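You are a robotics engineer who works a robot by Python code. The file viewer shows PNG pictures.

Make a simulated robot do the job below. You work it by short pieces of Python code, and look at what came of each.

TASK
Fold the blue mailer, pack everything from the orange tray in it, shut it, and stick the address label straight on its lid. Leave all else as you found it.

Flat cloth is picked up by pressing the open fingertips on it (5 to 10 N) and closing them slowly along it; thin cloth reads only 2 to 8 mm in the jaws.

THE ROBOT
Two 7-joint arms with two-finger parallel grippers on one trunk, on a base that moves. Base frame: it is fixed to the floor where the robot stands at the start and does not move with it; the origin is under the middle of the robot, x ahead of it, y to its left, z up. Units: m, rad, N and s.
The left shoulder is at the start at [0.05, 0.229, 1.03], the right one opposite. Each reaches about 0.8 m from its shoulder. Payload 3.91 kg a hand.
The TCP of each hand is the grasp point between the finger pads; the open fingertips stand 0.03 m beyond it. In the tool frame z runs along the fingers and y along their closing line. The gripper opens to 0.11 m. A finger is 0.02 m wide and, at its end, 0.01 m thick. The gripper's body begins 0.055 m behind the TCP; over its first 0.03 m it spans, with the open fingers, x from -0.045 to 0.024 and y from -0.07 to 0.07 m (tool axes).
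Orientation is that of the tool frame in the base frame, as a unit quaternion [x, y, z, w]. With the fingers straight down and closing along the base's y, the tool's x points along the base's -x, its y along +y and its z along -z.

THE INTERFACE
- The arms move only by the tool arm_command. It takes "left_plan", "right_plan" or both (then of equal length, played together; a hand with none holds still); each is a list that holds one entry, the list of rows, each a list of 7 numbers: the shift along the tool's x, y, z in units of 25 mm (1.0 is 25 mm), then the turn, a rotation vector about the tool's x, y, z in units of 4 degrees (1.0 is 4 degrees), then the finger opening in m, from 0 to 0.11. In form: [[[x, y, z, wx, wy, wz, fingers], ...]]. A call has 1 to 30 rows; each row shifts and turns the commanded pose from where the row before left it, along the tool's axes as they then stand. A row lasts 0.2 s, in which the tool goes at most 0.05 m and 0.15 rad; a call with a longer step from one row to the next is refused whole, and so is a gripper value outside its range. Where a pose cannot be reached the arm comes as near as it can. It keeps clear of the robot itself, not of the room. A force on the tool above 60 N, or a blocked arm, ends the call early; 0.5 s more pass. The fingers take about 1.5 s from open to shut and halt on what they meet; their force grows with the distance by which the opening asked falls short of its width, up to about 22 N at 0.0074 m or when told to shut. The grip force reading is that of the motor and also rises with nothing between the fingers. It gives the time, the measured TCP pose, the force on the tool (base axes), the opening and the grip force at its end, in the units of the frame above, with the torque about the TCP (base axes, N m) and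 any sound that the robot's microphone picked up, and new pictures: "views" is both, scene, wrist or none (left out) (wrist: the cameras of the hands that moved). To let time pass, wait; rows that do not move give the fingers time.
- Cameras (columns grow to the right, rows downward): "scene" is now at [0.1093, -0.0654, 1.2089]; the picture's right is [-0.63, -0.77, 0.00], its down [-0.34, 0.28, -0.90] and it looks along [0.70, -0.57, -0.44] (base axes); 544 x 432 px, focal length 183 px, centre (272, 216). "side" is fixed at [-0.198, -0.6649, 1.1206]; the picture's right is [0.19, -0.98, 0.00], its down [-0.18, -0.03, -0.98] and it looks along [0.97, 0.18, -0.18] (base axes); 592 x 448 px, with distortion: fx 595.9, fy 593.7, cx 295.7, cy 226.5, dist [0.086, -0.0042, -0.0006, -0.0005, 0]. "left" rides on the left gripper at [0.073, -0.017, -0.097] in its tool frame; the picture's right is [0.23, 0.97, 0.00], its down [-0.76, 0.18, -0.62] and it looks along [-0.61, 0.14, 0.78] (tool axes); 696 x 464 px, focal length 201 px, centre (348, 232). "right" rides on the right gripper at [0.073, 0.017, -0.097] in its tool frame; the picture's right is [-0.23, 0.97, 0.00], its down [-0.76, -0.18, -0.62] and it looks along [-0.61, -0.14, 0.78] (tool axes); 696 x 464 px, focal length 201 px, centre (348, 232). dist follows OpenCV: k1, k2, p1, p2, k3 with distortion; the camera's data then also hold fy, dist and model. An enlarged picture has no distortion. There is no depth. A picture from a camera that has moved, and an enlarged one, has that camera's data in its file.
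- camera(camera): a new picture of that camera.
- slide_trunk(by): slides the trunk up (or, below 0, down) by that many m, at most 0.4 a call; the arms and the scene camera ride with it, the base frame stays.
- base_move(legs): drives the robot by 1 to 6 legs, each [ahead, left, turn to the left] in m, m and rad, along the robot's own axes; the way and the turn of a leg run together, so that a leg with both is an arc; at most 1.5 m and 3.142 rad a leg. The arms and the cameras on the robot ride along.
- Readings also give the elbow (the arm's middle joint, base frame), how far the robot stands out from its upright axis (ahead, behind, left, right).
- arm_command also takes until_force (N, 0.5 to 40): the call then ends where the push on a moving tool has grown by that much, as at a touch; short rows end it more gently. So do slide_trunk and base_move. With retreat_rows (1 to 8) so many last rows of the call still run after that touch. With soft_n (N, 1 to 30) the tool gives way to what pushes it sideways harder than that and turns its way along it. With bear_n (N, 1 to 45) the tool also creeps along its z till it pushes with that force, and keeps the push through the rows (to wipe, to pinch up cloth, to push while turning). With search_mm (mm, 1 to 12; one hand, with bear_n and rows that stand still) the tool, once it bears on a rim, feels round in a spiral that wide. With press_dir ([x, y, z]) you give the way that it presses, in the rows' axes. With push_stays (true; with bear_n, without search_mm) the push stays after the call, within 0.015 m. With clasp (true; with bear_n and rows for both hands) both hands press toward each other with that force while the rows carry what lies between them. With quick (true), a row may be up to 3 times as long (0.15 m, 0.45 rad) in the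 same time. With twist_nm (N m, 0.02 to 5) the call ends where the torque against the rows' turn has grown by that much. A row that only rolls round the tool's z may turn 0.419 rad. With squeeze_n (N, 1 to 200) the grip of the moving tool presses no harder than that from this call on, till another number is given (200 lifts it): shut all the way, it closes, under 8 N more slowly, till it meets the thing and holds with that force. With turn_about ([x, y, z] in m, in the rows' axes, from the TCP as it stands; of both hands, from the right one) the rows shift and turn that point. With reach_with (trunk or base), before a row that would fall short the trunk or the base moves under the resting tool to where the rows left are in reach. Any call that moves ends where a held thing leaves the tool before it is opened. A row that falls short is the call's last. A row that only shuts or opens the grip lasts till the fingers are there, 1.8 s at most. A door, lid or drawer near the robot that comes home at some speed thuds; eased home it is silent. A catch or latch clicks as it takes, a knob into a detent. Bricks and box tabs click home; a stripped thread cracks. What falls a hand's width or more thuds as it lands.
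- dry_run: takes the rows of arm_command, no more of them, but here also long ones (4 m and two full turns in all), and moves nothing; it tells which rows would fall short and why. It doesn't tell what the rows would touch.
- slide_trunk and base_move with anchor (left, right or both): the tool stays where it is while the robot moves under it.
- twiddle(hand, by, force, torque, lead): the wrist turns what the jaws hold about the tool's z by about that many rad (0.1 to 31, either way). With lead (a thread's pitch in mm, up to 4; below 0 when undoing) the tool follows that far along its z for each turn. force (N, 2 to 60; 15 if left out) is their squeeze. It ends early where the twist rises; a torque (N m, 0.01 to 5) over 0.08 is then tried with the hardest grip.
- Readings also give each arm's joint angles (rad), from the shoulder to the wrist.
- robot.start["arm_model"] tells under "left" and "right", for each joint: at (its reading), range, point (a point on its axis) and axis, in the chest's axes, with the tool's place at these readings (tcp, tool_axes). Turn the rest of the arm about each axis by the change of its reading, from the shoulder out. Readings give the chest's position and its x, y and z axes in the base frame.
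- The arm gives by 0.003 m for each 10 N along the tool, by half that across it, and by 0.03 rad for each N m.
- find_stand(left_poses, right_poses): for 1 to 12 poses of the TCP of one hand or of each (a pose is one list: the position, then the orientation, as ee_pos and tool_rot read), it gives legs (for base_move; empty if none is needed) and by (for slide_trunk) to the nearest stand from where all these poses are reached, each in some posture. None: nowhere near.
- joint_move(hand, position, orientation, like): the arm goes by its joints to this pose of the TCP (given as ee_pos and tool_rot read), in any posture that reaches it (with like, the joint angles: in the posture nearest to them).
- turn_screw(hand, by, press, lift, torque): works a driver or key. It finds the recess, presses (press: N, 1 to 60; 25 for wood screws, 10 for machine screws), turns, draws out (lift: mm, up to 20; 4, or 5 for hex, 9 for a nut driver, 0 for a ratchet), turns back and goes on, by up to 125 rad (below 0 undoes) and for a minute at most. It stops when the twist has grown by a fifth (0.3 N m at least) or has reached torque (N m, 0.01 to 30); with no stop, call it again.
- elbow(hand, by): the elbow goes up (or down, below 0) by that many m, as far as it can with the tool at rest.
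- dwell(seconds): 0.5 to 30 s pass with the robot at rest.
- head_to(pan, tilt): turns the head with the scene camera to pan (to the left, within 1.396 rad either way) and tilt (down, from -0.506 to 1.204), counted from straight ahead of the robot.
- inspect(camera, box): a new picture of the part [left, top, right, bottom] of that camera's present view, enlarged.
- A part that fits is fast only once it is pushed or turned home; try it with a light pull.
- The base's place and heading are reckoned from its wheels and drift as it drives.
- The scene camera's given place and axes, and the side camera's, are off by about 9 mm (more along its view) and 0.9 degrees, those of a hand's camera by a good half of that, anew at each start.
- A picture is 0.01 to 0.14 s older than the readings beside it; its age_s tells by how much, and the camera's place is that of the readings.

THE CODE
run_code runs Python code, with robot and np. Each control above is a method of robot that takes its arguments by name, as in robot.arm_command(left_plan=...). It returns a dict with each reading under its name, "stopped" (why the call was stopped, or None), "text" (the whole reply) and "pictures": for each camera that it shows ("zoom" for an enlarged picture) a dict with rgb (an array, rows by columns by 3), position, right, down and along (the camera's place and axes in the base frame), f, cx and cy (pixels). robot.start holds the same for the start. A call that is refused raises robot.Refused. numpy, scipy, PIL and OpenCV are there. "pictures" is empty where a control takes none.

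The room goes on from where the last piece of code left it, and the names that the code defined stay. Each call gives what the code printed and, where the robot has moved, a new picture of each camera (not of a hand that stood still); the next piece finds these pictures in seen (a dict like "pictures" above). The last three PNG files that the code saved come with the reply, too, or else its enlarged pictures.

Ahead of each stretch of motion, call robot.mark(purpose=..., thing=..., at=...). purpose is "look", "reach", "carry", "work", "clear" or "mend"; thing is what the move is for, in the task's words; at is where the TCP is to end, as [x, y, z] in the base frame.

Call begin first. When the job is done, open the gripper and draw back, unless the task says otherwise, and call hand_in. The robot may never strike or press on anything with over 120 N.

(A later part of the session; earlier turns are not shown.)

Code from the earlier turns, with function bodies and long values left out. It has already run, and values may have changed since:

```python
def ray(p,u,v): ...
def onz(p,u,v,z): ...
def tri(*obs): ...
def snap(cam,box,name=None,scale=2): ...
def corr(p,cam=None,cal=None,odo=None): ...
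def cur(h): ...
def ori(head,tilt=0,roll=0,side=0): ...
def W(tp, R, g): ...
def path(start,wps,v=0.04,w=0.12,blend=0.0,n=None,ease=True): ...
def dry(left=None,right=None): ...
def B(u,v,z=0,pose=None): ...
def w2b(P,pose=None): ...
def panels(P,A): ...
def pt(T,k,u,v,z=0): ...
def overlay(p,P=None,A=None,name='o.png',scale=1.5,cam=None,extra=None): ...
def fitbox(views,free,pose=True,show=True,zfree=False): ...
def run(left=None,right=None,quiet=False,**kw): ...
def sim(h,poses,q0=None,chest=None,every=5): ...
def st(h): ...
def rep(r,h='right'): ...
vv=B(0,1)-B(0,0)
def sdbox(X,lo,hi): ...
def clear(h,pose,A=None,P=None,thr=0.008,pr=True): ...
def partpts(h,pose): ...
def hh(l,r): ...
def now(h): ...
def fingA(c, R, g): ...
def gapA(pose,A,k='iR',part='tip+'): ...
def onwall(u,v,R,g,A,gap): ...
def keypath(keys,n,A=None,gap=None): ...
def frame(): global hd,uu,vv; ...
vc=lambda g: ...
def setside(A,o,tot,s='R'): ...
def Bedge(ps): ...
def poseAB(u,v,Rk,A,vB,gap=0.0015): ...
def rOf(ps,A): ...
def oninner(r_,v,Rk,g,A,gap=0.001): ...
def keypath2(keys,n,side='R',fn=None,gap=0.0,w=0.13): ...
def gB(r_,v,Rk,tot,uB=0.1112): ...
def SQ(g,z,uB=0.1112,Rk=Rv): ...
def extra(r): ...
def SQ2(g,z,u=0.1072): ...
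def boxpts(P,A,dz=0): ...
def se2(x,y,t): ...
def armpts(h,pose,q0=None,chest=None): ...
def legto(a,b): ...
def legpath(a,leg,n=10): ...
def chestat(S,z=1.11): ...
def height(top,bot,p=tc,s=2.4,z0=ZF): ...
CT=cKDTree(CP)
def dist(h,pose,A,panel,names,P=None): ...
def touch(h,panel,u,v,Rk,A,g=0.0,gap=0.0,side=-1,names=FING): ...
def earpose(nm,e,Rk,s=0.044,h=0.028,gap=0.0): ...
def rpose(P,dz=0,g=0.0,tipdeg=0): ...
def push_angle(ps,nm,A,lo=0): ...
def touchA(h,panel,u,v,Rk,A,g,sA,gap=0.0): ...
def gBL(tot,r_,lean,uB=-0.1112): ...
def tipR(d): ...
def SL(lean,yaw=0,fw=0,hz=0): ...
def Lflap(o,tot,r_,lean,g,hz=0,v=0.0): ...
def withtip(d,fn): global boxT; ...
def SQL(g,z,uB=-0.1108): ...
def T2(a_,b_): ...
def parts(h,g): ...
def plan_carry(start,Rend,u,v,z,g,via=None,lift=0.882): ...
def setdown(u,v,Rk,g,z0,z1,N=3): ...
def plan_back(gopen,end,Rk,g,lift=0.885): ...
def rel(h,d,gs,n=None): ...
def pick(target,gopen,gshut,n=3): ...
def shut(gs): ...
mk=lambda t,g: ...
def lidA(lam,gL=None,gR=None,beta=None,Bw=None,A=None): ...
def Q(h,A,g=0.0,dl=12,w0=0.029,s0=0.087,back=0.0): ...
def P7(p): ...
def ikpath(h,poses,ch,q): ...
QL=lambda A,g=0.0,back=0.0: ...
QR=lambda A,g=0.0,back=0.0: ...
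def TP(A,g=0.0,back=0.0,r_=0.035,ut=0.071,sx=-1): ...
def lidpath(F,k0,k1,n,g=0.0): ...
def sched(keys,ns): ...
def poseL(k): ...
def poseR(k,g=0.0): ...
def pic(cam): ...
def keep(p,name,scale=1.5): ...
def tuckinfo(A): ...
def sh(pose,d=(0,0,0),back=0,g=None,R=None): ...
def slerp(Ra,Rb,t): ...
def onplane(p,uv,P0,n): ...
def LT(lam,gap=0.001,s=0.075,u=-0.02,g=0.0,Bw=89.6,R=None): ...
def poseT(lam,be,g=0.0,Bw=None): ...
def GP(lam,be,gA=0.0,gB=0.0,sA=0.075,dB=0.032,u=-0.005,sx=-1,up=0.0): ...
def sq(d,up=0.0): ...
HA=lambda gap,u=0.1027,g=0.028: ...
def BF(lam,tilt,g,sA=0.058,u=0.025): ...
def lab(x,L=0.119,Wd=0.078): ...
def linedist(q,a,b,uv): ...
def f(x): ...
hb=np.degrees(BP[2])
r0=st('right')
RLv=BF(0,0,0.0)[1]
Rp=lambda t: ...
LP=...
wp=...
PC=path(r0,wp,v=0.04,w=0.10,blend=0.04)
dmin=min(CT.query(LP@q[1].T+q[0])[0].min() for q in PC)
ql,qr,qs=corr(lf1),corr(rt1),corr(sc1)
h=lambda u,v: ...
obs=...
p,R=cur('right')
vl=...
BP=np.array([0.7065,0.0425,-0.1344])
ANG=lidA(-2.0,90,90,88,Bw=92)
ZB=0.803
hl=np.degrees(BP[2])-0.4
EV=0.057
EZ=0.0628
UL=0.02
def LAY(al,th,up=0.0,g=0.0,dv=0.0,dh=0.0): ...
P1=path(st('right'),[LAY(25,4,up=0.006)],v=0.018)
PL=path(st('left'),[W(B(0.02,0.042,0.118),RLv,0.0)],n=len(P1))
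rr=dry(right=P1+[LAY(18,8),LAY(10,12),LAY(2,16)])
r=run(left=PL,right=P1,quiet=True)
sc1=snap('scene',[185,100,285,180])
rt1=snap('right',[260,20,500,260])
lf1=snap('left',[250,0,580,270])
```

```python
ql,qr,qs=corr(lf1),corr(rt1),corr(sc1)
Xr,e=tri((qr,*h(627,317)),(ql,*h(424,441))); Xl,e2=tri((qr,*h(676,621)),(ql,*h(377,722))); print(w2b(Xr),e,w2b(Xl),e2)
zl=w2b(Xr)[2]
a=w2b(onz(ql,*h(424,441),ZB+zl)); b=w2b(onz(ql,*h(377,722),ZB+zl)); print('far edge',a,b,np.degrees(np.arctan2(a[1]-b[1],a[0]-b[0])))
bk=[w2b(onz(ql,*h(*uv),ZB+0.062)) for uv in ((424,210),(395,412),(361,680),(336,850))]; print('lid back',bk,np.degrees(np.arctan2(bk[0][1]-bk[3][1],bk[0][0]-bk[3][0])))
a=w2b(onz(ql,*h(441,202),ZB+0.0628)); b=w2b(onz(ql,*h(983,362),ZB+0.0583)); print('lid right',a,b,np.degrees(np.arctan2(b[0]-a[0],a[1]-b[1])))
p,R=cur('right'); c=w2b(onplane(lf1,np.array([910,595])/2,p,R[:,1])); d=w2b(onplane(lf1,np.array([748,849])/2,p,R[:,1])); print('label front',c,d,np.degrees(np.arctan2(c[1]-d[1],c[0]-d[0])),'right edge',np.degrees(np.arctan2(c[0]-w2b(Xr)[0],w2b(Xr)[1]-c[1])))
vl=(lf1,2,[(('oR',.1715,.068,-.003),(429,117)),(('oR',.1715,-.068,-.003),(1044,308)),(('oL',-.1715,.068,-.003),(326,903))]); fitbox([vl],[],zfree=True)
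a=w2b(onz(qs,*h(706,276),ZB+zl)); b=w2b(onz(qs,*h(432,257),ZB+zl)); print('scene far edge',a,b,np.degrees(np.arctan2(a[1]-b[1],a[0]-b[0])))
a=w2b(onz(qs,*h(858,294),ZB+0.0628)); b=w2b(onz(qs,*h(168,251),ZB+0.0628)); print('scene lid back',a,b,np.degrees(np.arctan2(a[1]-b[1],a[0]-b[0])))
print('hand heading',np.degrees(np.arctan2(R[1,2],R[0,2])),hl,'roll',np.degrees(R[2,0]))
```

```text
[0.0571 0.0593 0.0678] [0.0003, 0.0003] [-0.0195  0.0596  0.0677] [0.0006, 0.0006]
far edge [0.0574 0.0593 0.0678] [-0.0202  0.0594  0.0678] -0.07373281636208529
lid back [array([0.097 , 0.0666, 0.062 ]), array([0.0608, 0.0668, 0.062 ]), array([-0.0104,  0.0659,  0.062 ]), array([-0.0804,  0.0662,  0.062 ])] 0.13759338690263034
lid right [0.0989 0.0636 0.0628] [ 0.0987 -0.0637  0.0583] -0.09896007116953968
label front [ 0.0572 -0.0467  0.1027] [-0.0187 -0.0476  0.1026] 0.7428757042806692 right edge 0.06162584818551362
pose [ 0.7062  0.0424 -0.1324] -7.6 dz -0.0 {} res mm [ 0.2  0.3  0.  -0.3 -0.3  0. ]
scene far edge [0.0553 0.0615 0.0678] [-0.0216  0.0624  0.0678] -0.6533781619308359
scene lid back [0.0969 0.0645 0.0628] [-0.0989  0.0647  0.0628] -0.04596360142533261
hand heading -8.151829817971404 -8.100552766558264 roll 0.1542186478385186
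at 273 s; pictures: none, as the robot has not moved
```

```python
P2=[LAY(25,4,up=0.003,dv=-0.0015),LAY(24.5,4,dv=-0.0015)]+[LAY(a,t,dv=-0.0015) for a,t in ((21,6),(17,8),(13,10),(9,12.5),(5.5,14.5),(3,16))]
PL=path(st('left'),[W(B(0.02,0.040,0.078),RLv,0.0)],n=len(P2))
robot.mark(purpose='carry',thing='address label',at=[float(x) for x in P2[-1][0]])
r=run(left=PL,right=P2,quiet=True); rep(r,'left'); rep(r)
sc1=snap('scene',[185,100,285,180]); keep(sc1,'a.png',2); rt1=snap('right',[260,20,500,260]); keep(rt1,'b.png',2); lf1=snap('left',[250,0,580,270]); keep(lf1,'c.png',2)
```

```text
None F uvz [ 0.1  0.1 -0.1] tip [0.0193 0.0388 0.077 ] w 0.0 17.4 el [0.5415, 0.2375, 1.1416] q [1.695, 0.314, -1.82, 1.189, -1.367, 1.433, -0.819] {}
None F uvz [-1.2 -0.2 -0.2] tip [ 0.0209 -0.0417  0.0741] w 0.0002 21.9 el [0.4585, -0.2433, 0.9149] q [0.888, -0.108, -1.56, 1.627, -0.415, -1.808, -0.049] {}
at 275 s; pictures: scene, right, left, side, a.png, b.png, c.png
```

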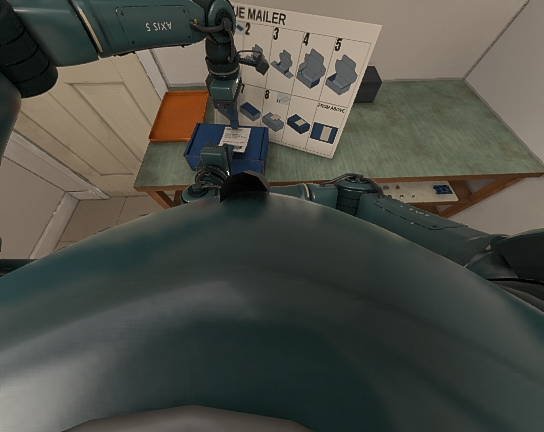

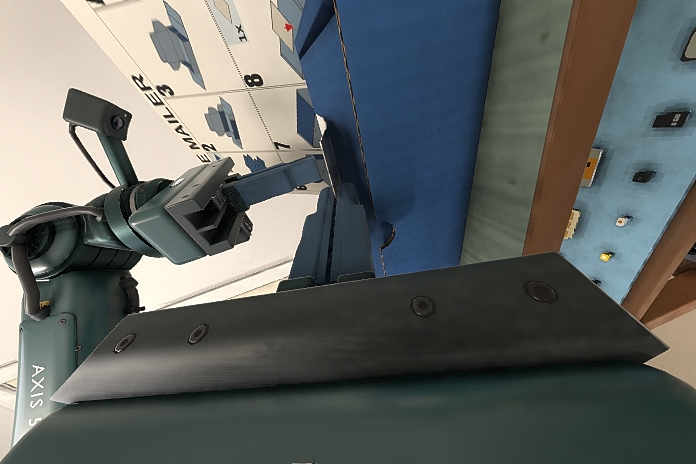

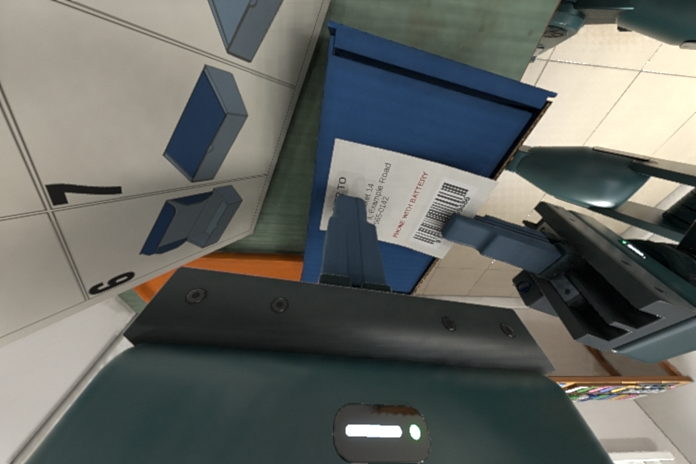

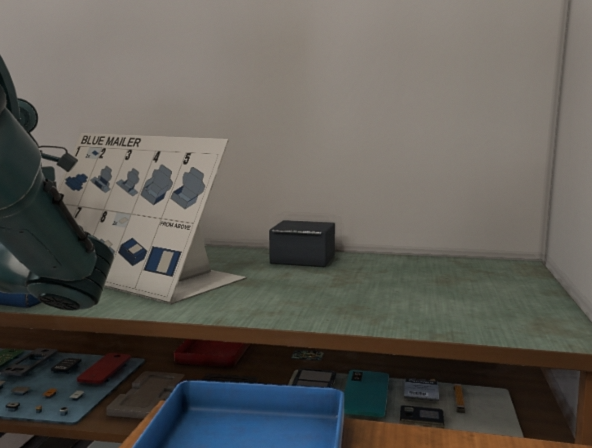

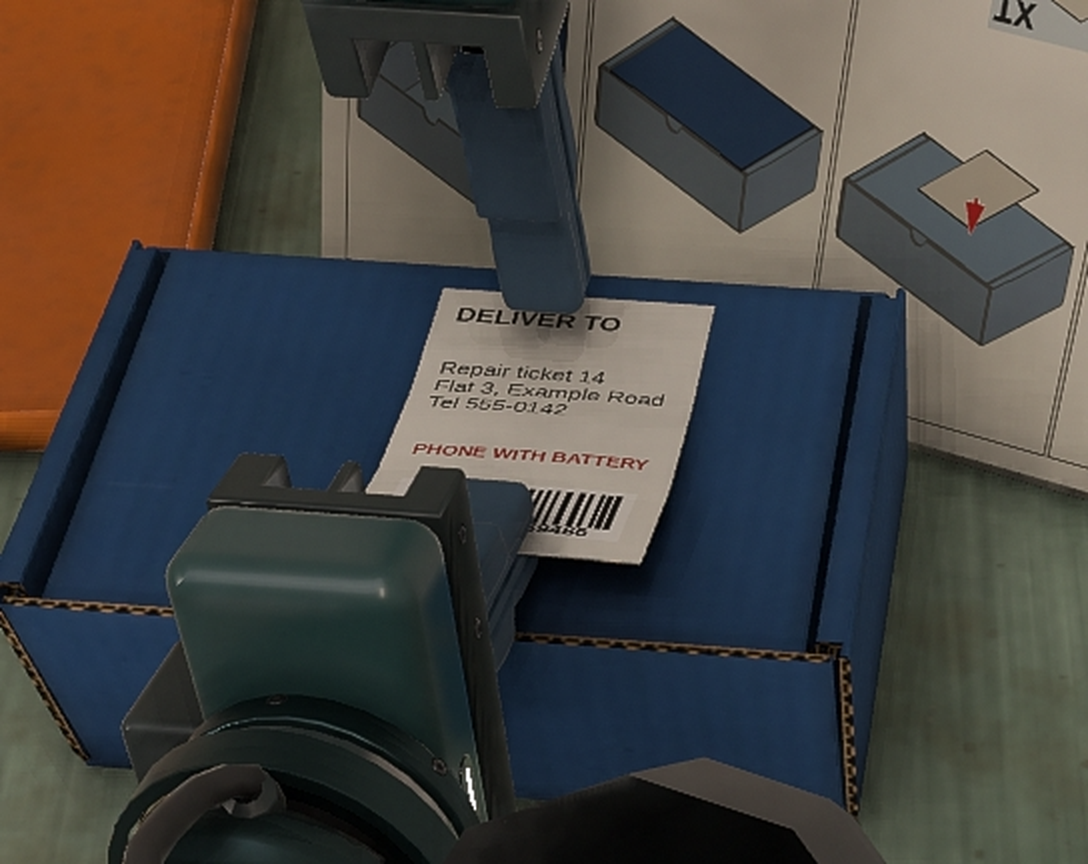

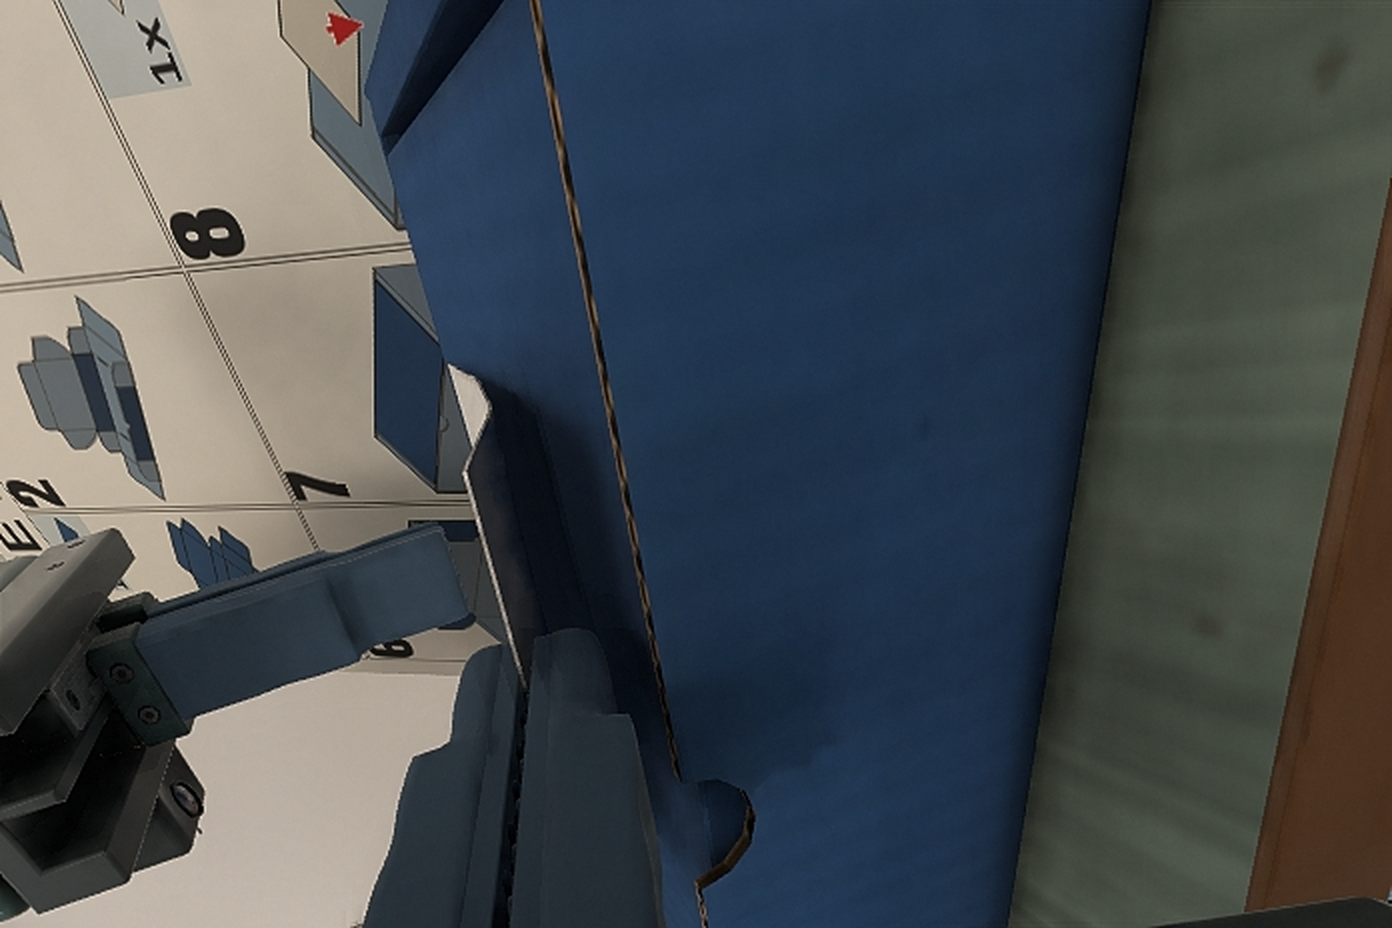

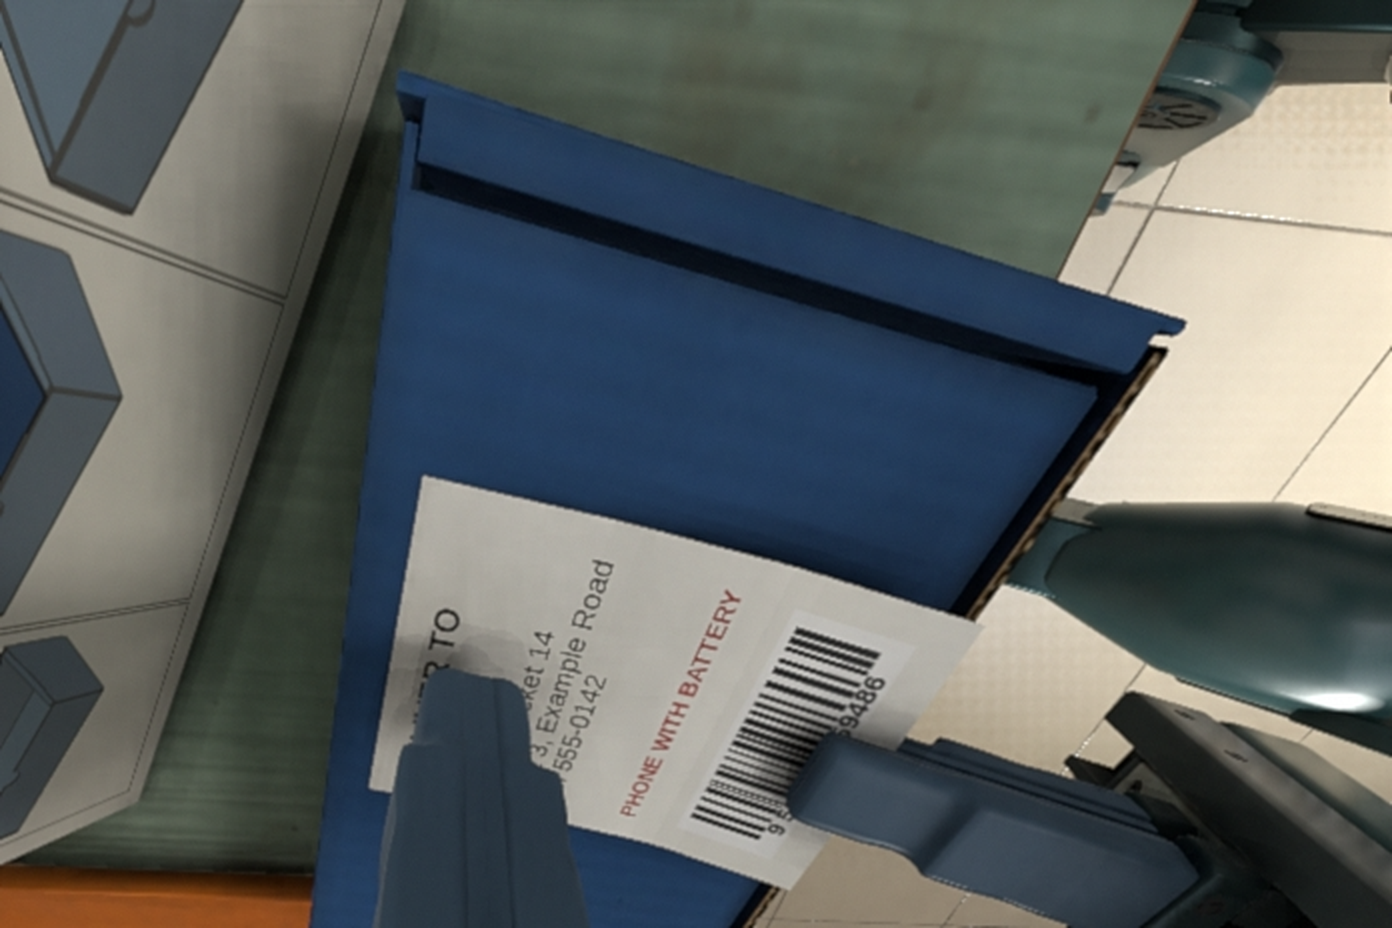

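```python
ql,qr,qs=corr(lf1),corr(rt1),corr(sc1)
def onlid(q,uv,dz=0.0):
    T=panels(BP,ANG)['L']; P0=pt(T_:={'L':T},'L',0,0.19,-0.003-dz); n=T[:3,2]; o,d=ray(q,uv[0]/2,uv[1]/2); return w2b(o+d*((P0-o)@n)/(d@n))
def edge(q,a,b,nm,dz=0.0):
    a,b=onlid(q,a,dz),onlid(q,b,dz); d=a-b; an=(np.degrees(np.arctan2(d[1],d[0]))+45)%90-45; print(nm,a,b,round(an,2))
edge(ql,(423,476),(370,788),'L far edge',0.0005); edge(ql,(423,476),(610,517),'L right edge',0.0005); edge(ql,(397,190),(312,900),'L lid back',-0.001); edge(ql,(415,191),(1096,388),'L lid right')
edge(qs,(714,305),(443,289),'S far edge',0.0005); edge(qs,(858,294),(168,251),'S lid back')
p,R=cur('right'); print(w2b(onplane(lf1,np.array([981,623])/2,p,R[:,1])),w2b(onplane(lf1,np.array([790,888])/2,p,R[:,1])))
```

```text
L far edge [0.0591 0.0549 0.0631] [-0.0166  0.0548  0.0631] 0.07
L right edge [0.0591 0.0549 0.0631] [0.059  0.0176 0.0618] -0.08
L lid back [0.0977 0.0659 0.062 ] [-0.0625  0.0659  0.062 ] 0.01
L lid right [0.0982 0.0632 0.0629] [ 0.0987 -0.0633  0.0585] 0.25
S far edge [0.0579 0.0561 0.0631] [-0.0182  0.0557  0.0631] 0.25
S lid back [0.097  0.0645 0.0629] [-0.0988  0.0646  0.0629] -0.05
[ 0.0593 -0.0558  0.078 ] [-0.0162 -0.0565  0.0785]
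at 275 s; pictures: none, as the robot has not moved
```

```python
def lidz(v): return 0.0629-(0.0645-v)*np.tan(np.radians(2.0))
Rd=BF(0,2,0.0)[1]
def DAB(u,v,up,g=0.0): return W(B(u,v,lidz(v)+up),Rd,g)
r0=st('right'); r1=sh(r0,(0,0.002,-0.001))
PL=[DAB(0.021,0.039,up) for up in (0.011,0.007,0.003,0.0005,-0.0005)]
robot.mark(purpose='work',thing='address label',at=[float(x) for x in PL[-1][0]])
r=run(left=PL,right=[r1],quiet=True); rep(r,'left'); rep(r)
p,R=cur('left'); r=run(left=[(p,R,0.0)]*7,bear_n=14,quiet=True); rep(r,'left'); rep(r); extra(r)
sc1=snap('scene',[185,100,285,180]); keep(sc1,'a.png',2); rt1=snap('right',[290,80,410,210]); keep(rt1,'b.png',2); lf1=snap('left',[250,0,580,270]); keep(lf1,'c.png',2)
```

```text
None F uvz [-0.3  0.1  3. ] tip [0.0206 0.0384 0.0628] w 0.0 17.7 el [0.5384, 0.2428, 1.1405] q [1.696, 0.326, -1.864, 1.237, -1.386, 1.361, -0.785] {}
None F uvz [0.6 0.4 0.2] tip [ 0.0196 -0.04    0.0737] w 0.0002 22.3 el [0.4585, -0.2433, 0.9149] q [0.89, -0.108, -1.559, 1.62, -0.415, -1.803, -0.051] {}
None F uvz [-1.5  0.  13. ] tip [0.0208 0.0383 0.0627] w 0.0 17.3 el [0.5456, 0.2396, 1.1373] q [1.693, 0.321, -1.861, 1.223, -1.379, 1.37, -0.794] {}
None F uvz [-0.4  2.3 -0.5] tip [ 0.0196 -0.04    0.0741] w 0.0002 21.8 el [0.4585, -0.2433, 0.9149] q [0.89, -0.108, -1.557, 1.62, -0.414, -1.803, -0.049] {}
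{"left joints allow a turn about the tool's z of": [2.094, -3.84]}
at 278 s; pictures: scene, left, side, a.png, b.png, c.png
```

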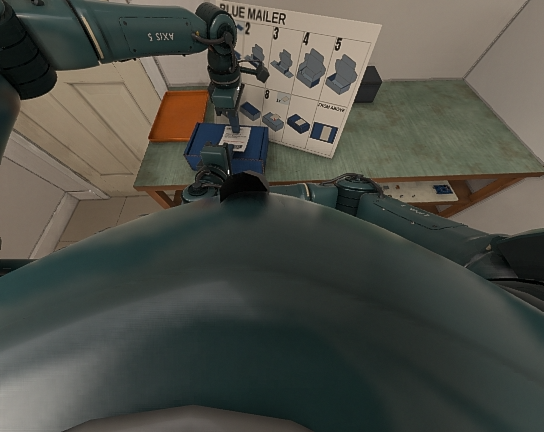

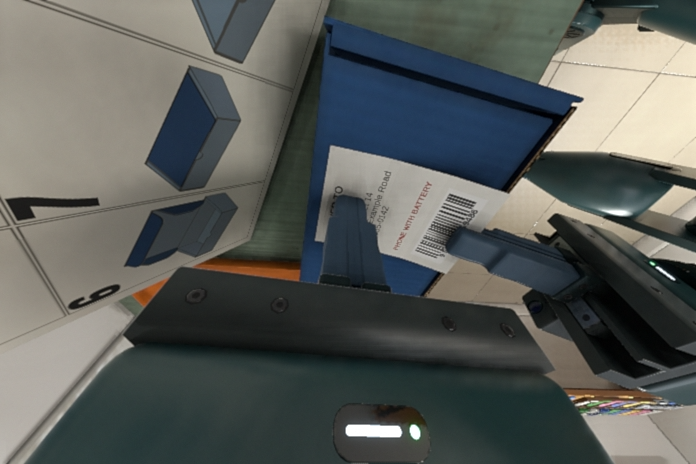

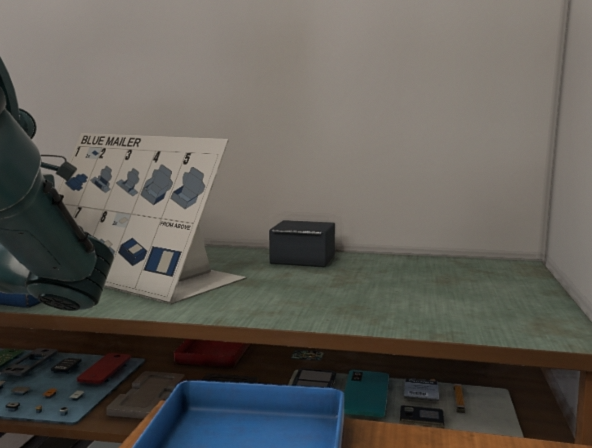

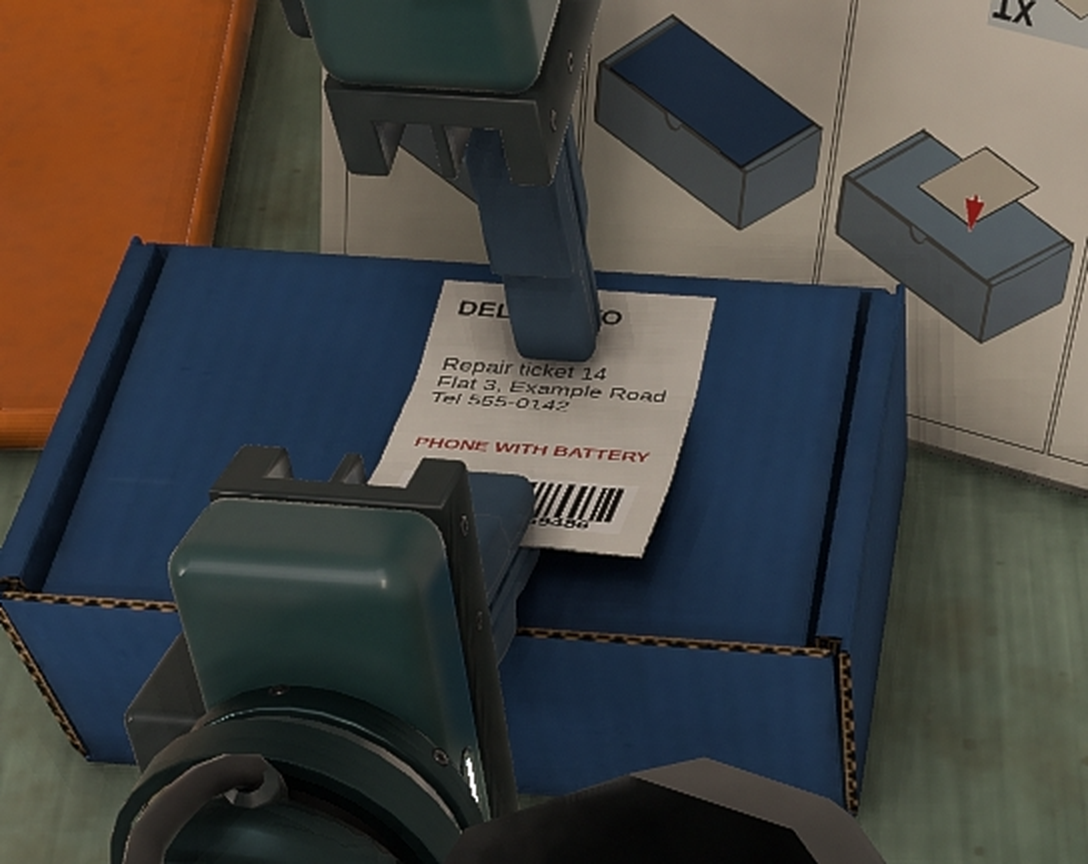

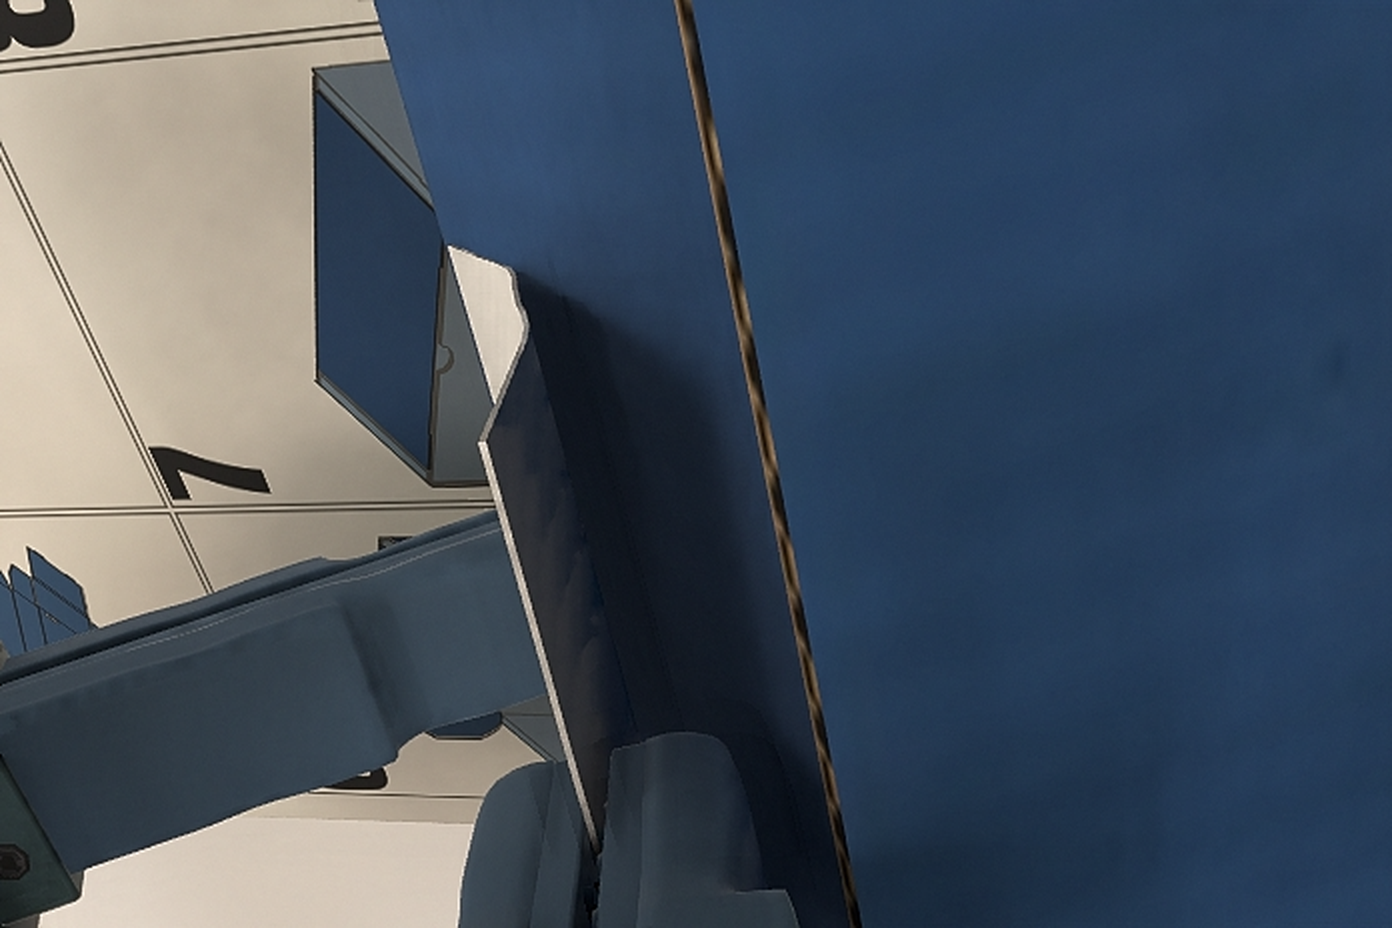

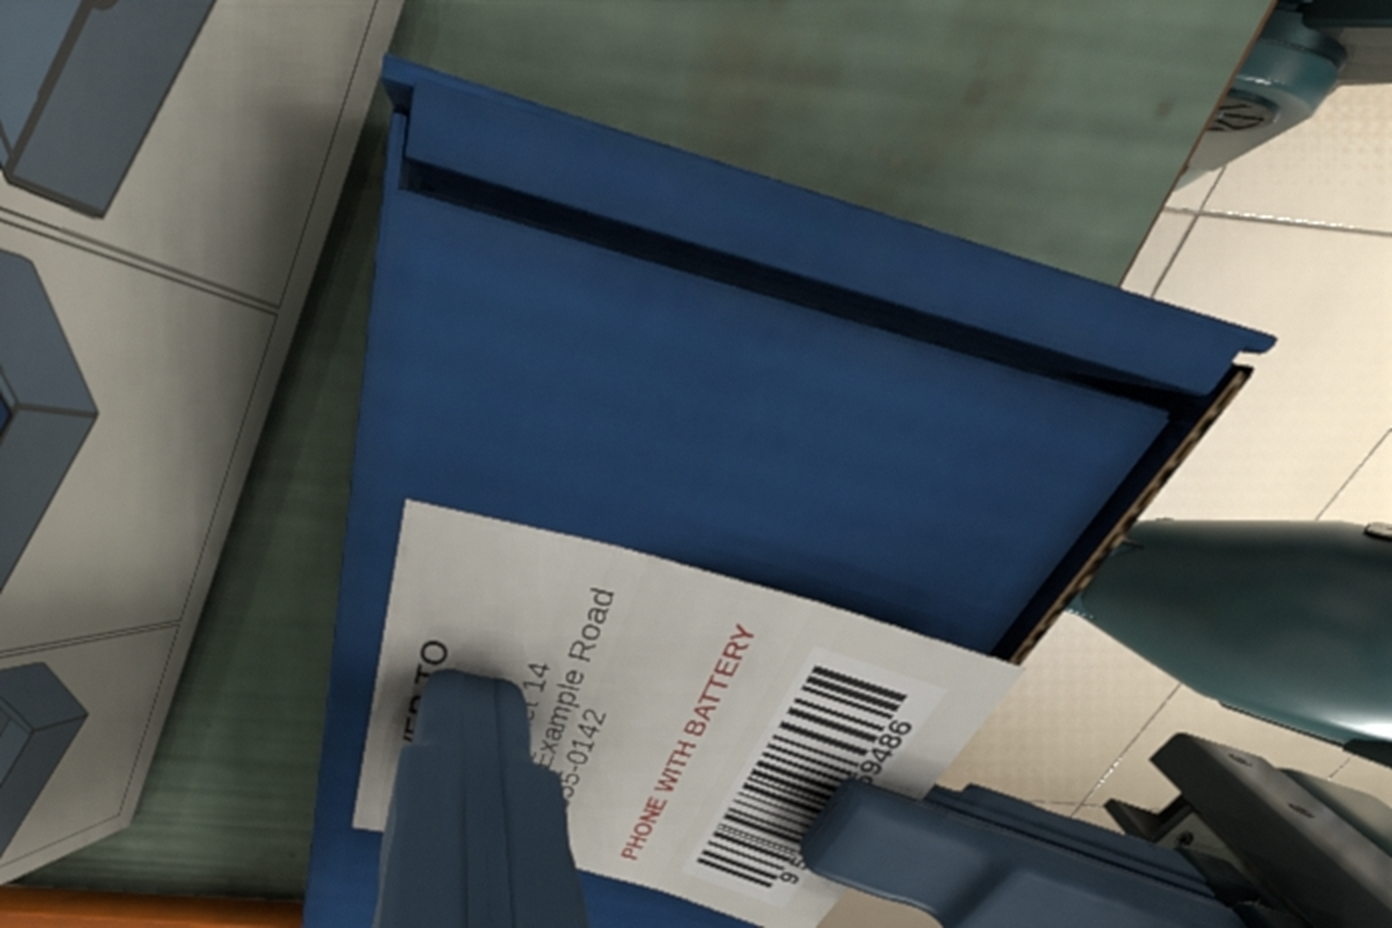

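```python
r0=st('right')
robot.mark(purpose='work',thing='address label (light pull to check that it sticks)',at=[float(x) for x in r0[0]-vv*0.003])
r=run(left=[DAB(0.021,0.039,0.002),DAB(0.021,0.036,0.009),DAB(0.021,0.03,0.014)],right=[r0,r0,r0,sh(r0,(0,-0.0015,0)),sh(r0,(0,-0.003,0)),sh(r0,(0,-0.003,0)),sh(r0,(0,-0.003,0))],quiet=True); rep(r,'left'); rep(r)
sc2=snap('scene',[185,100,285,180]); keep(sc2,'a.png',2); lf2=snap('left',[250,0,580,270]); keep(lf2,'c.png',2)
```

```text
None F uvz [ 0.4 -0.1 -0.1] tip [0.0197 0.0284 0.0725] w 0.0 17.1 el [0.5385, 0.2523, 1.1449] q [1.721, 0.358, -1.859, 1.309, -1.393, 1.365, -0.745] {}
None F uvz [-0.2  1.2 -0.1] tip [ 0.02   -0.0406  0.074 ] w 0.0002 22.3 el [0.4593, -0.2404, 0.9146] q [0.888, -0.11, -1.559, 1.627, -0.415, -1.808, -0.051] {}
at 280 s; pictures: scene, left, side, a.png, c.png
```

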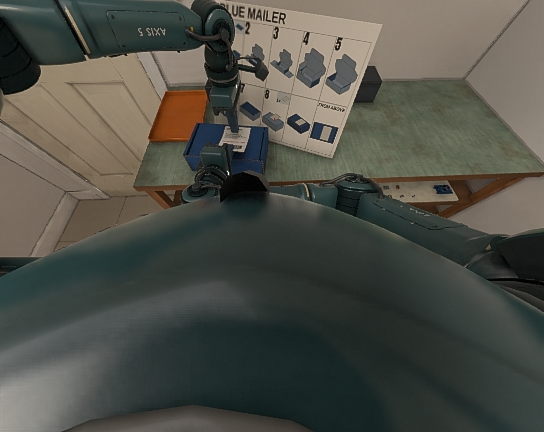

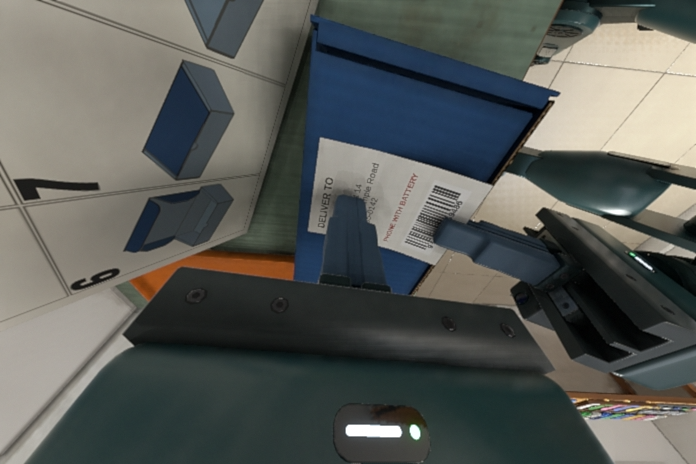

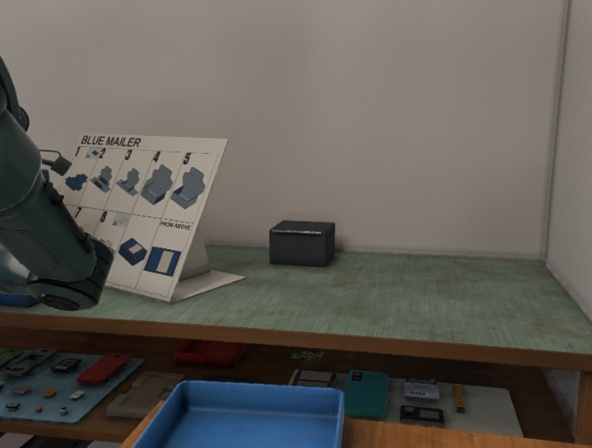

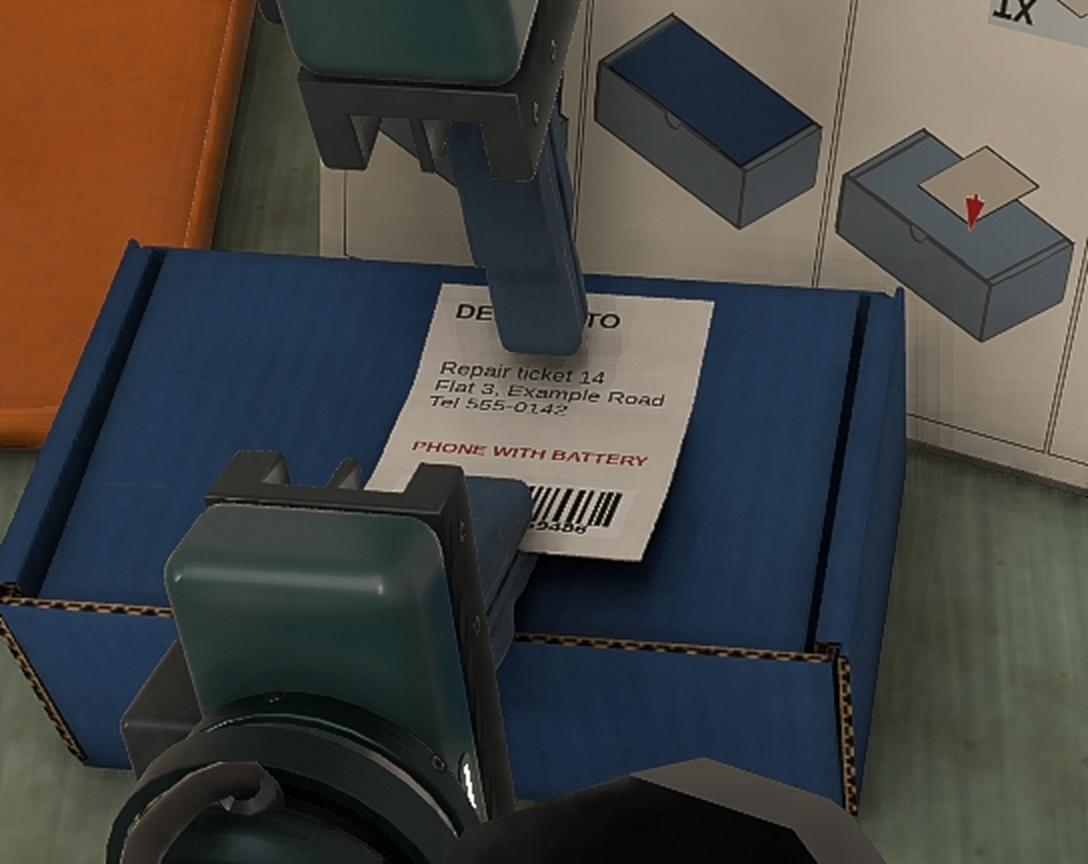

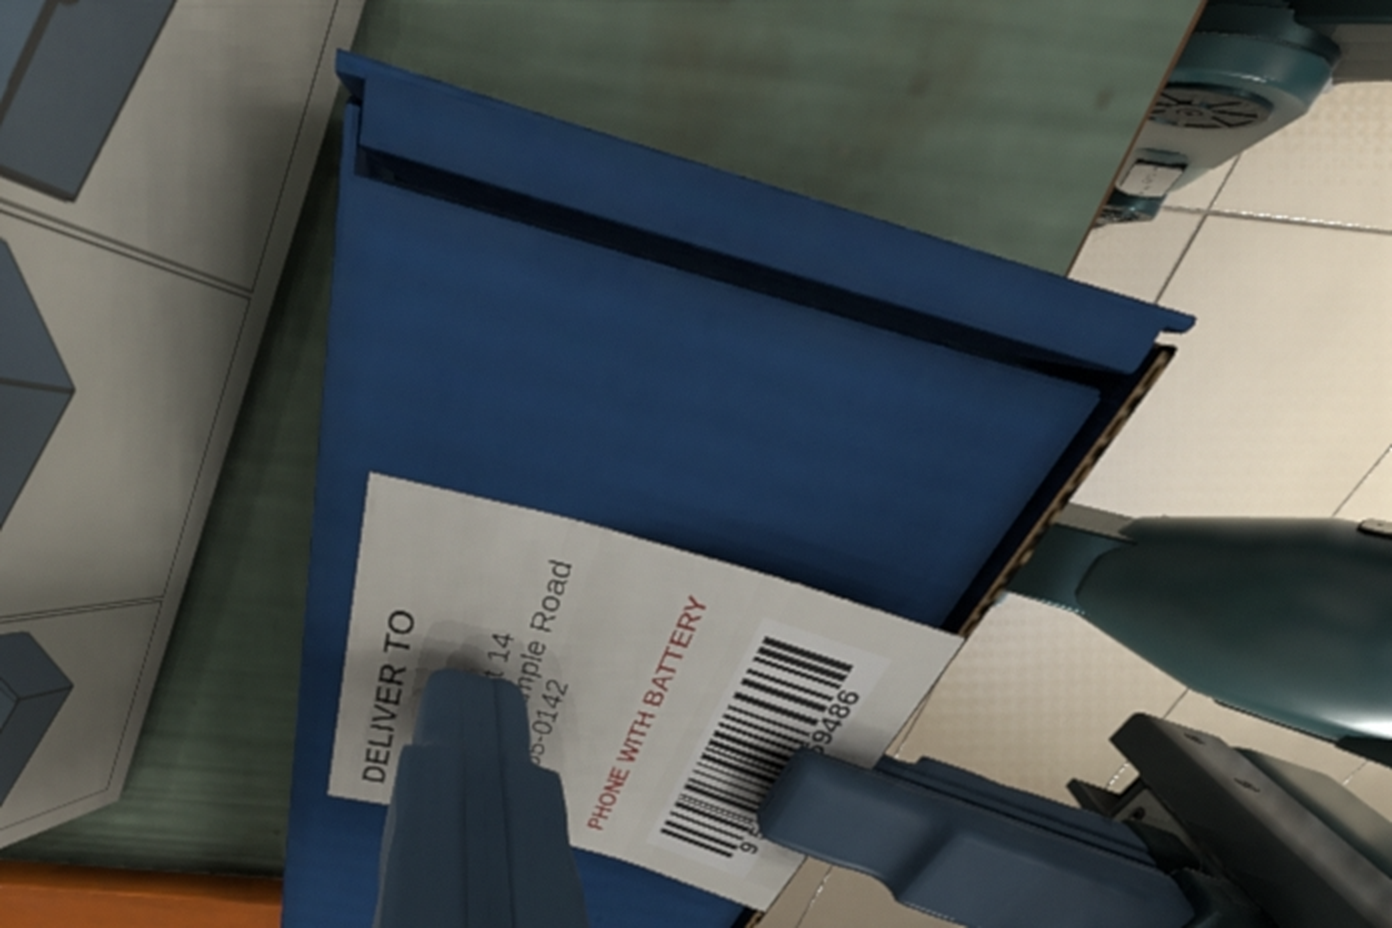

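```python
r0=now('right'); R=r0[1]
o1=(r0[0]+[0,0,0.002],R,0.007)
o2=(o1[0]-vv*0.03+[0,0,0.005],R,0.007)
PR=[o1,o1]+path(o1,[o2,W([0.615,0.0,0.905],ori(hl+4,76,-90),0.02),W([0.60,-0.10,0.965],ori(18,72,-90),0.05)],v=0.03,w=0.12,blend=0.012)
for q in PR[:6]: print(w2b(q[0]+0.03*q[1][:,2]),clear('right',q,pr=False))
rr=dry(right=PR); sim('right',PR,every=3); assert 'every row' in rr['text']
l0=st('left'); PL=[l0]*4+path(l0,[DAB(0.021,0.01,0.02,0.02),DAB(0.021,-0.0195,0.012,0.029)],n=len(PR)-4,v=0.02)
print(min(hh(a,b)[0] for a,b in zip(PL,PR)))
robot.mark(purpose='clear',thing='address label',at=[float(x) for x in PR[-1][0]])
r=run(left=PL,right=PR,quiet=True); rep(r,'left'); rep(r)
sc2=snap('scene',[185,100,285,180]); keep(sc2,'a.png',2); lf2=snap('left',[180,0,540,280]); keep(lf2,'c.png',2)
```

```text
[ 0.02   -0.0406  0.076 ] {'tip+/F': 6.8, 'mid+/F': 4.9, 'tip+/L': 3.2}
[ 0.02   -0.0406  0.076 ] {'tip+/F': 6.8, 'mid+/F': 4.9, 'tip+/L': 3.2}
[ 0.02   -0.0548  0.0783] {'tip+/F': 5.2, 'tip+/L': 5.8, 'tip+/T': 7.1}
[ 0.0301 -0.0748  0.0871] {}
[ 0.0526 -0.0835  0.1009] {}
[ 0.0753 -0.0849  0.1145] {}
every row is in reach
0 e0.000 [ 0.88 -0.11 -1.55  1.63 -0.43 -1.81 -0.06] el [ 0.46 -0.24  0.91] wr [0.45 0.06 0.94]
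3 e0.000 [ 0.81 -0.09 -1.54  1.77 -0.53 -1.88 -0.15] el [ 0.44 -0.25  0.9 ] wr [0.42 0.05 0.95]
6 e0.000 [ 0.77  0.23 -1.43  2.23 -0.47 -1.75 -0.35] el [ 0.43 -0.34  0.89] wr [ 0.4  -0.06  0.99]
9 e0.001 [ 0.76  0.56 -1.21  2.5  -0.15 -1.5  -0.49] el [ 0.41 -0.44  0.91] wr [ 0.4  -0.16  1.03]
{}
0.049
None F uvz [0.6 1.3 0.2] tip [ 0.0226 -0.0199  0.0722] w 0.0291 0.0 el [0.5288, 0.2807, 1.1541] q [1.756, 0.457, -1.873, 1.574, -1.436, 1.333, -0.581] {}
None F uvz [0.9 0.  0.7] tip [ 0.1562 -0.0873  0.1614] w 0.0503 0.1 el [0.418, -0.4494, 0.9375] q [0.86, 0.59, -1.304, 2.505, -0.127, -1.515, -0.389] {}
at 282 s; pictures: scene, right, left, side, a.png, c.png
```

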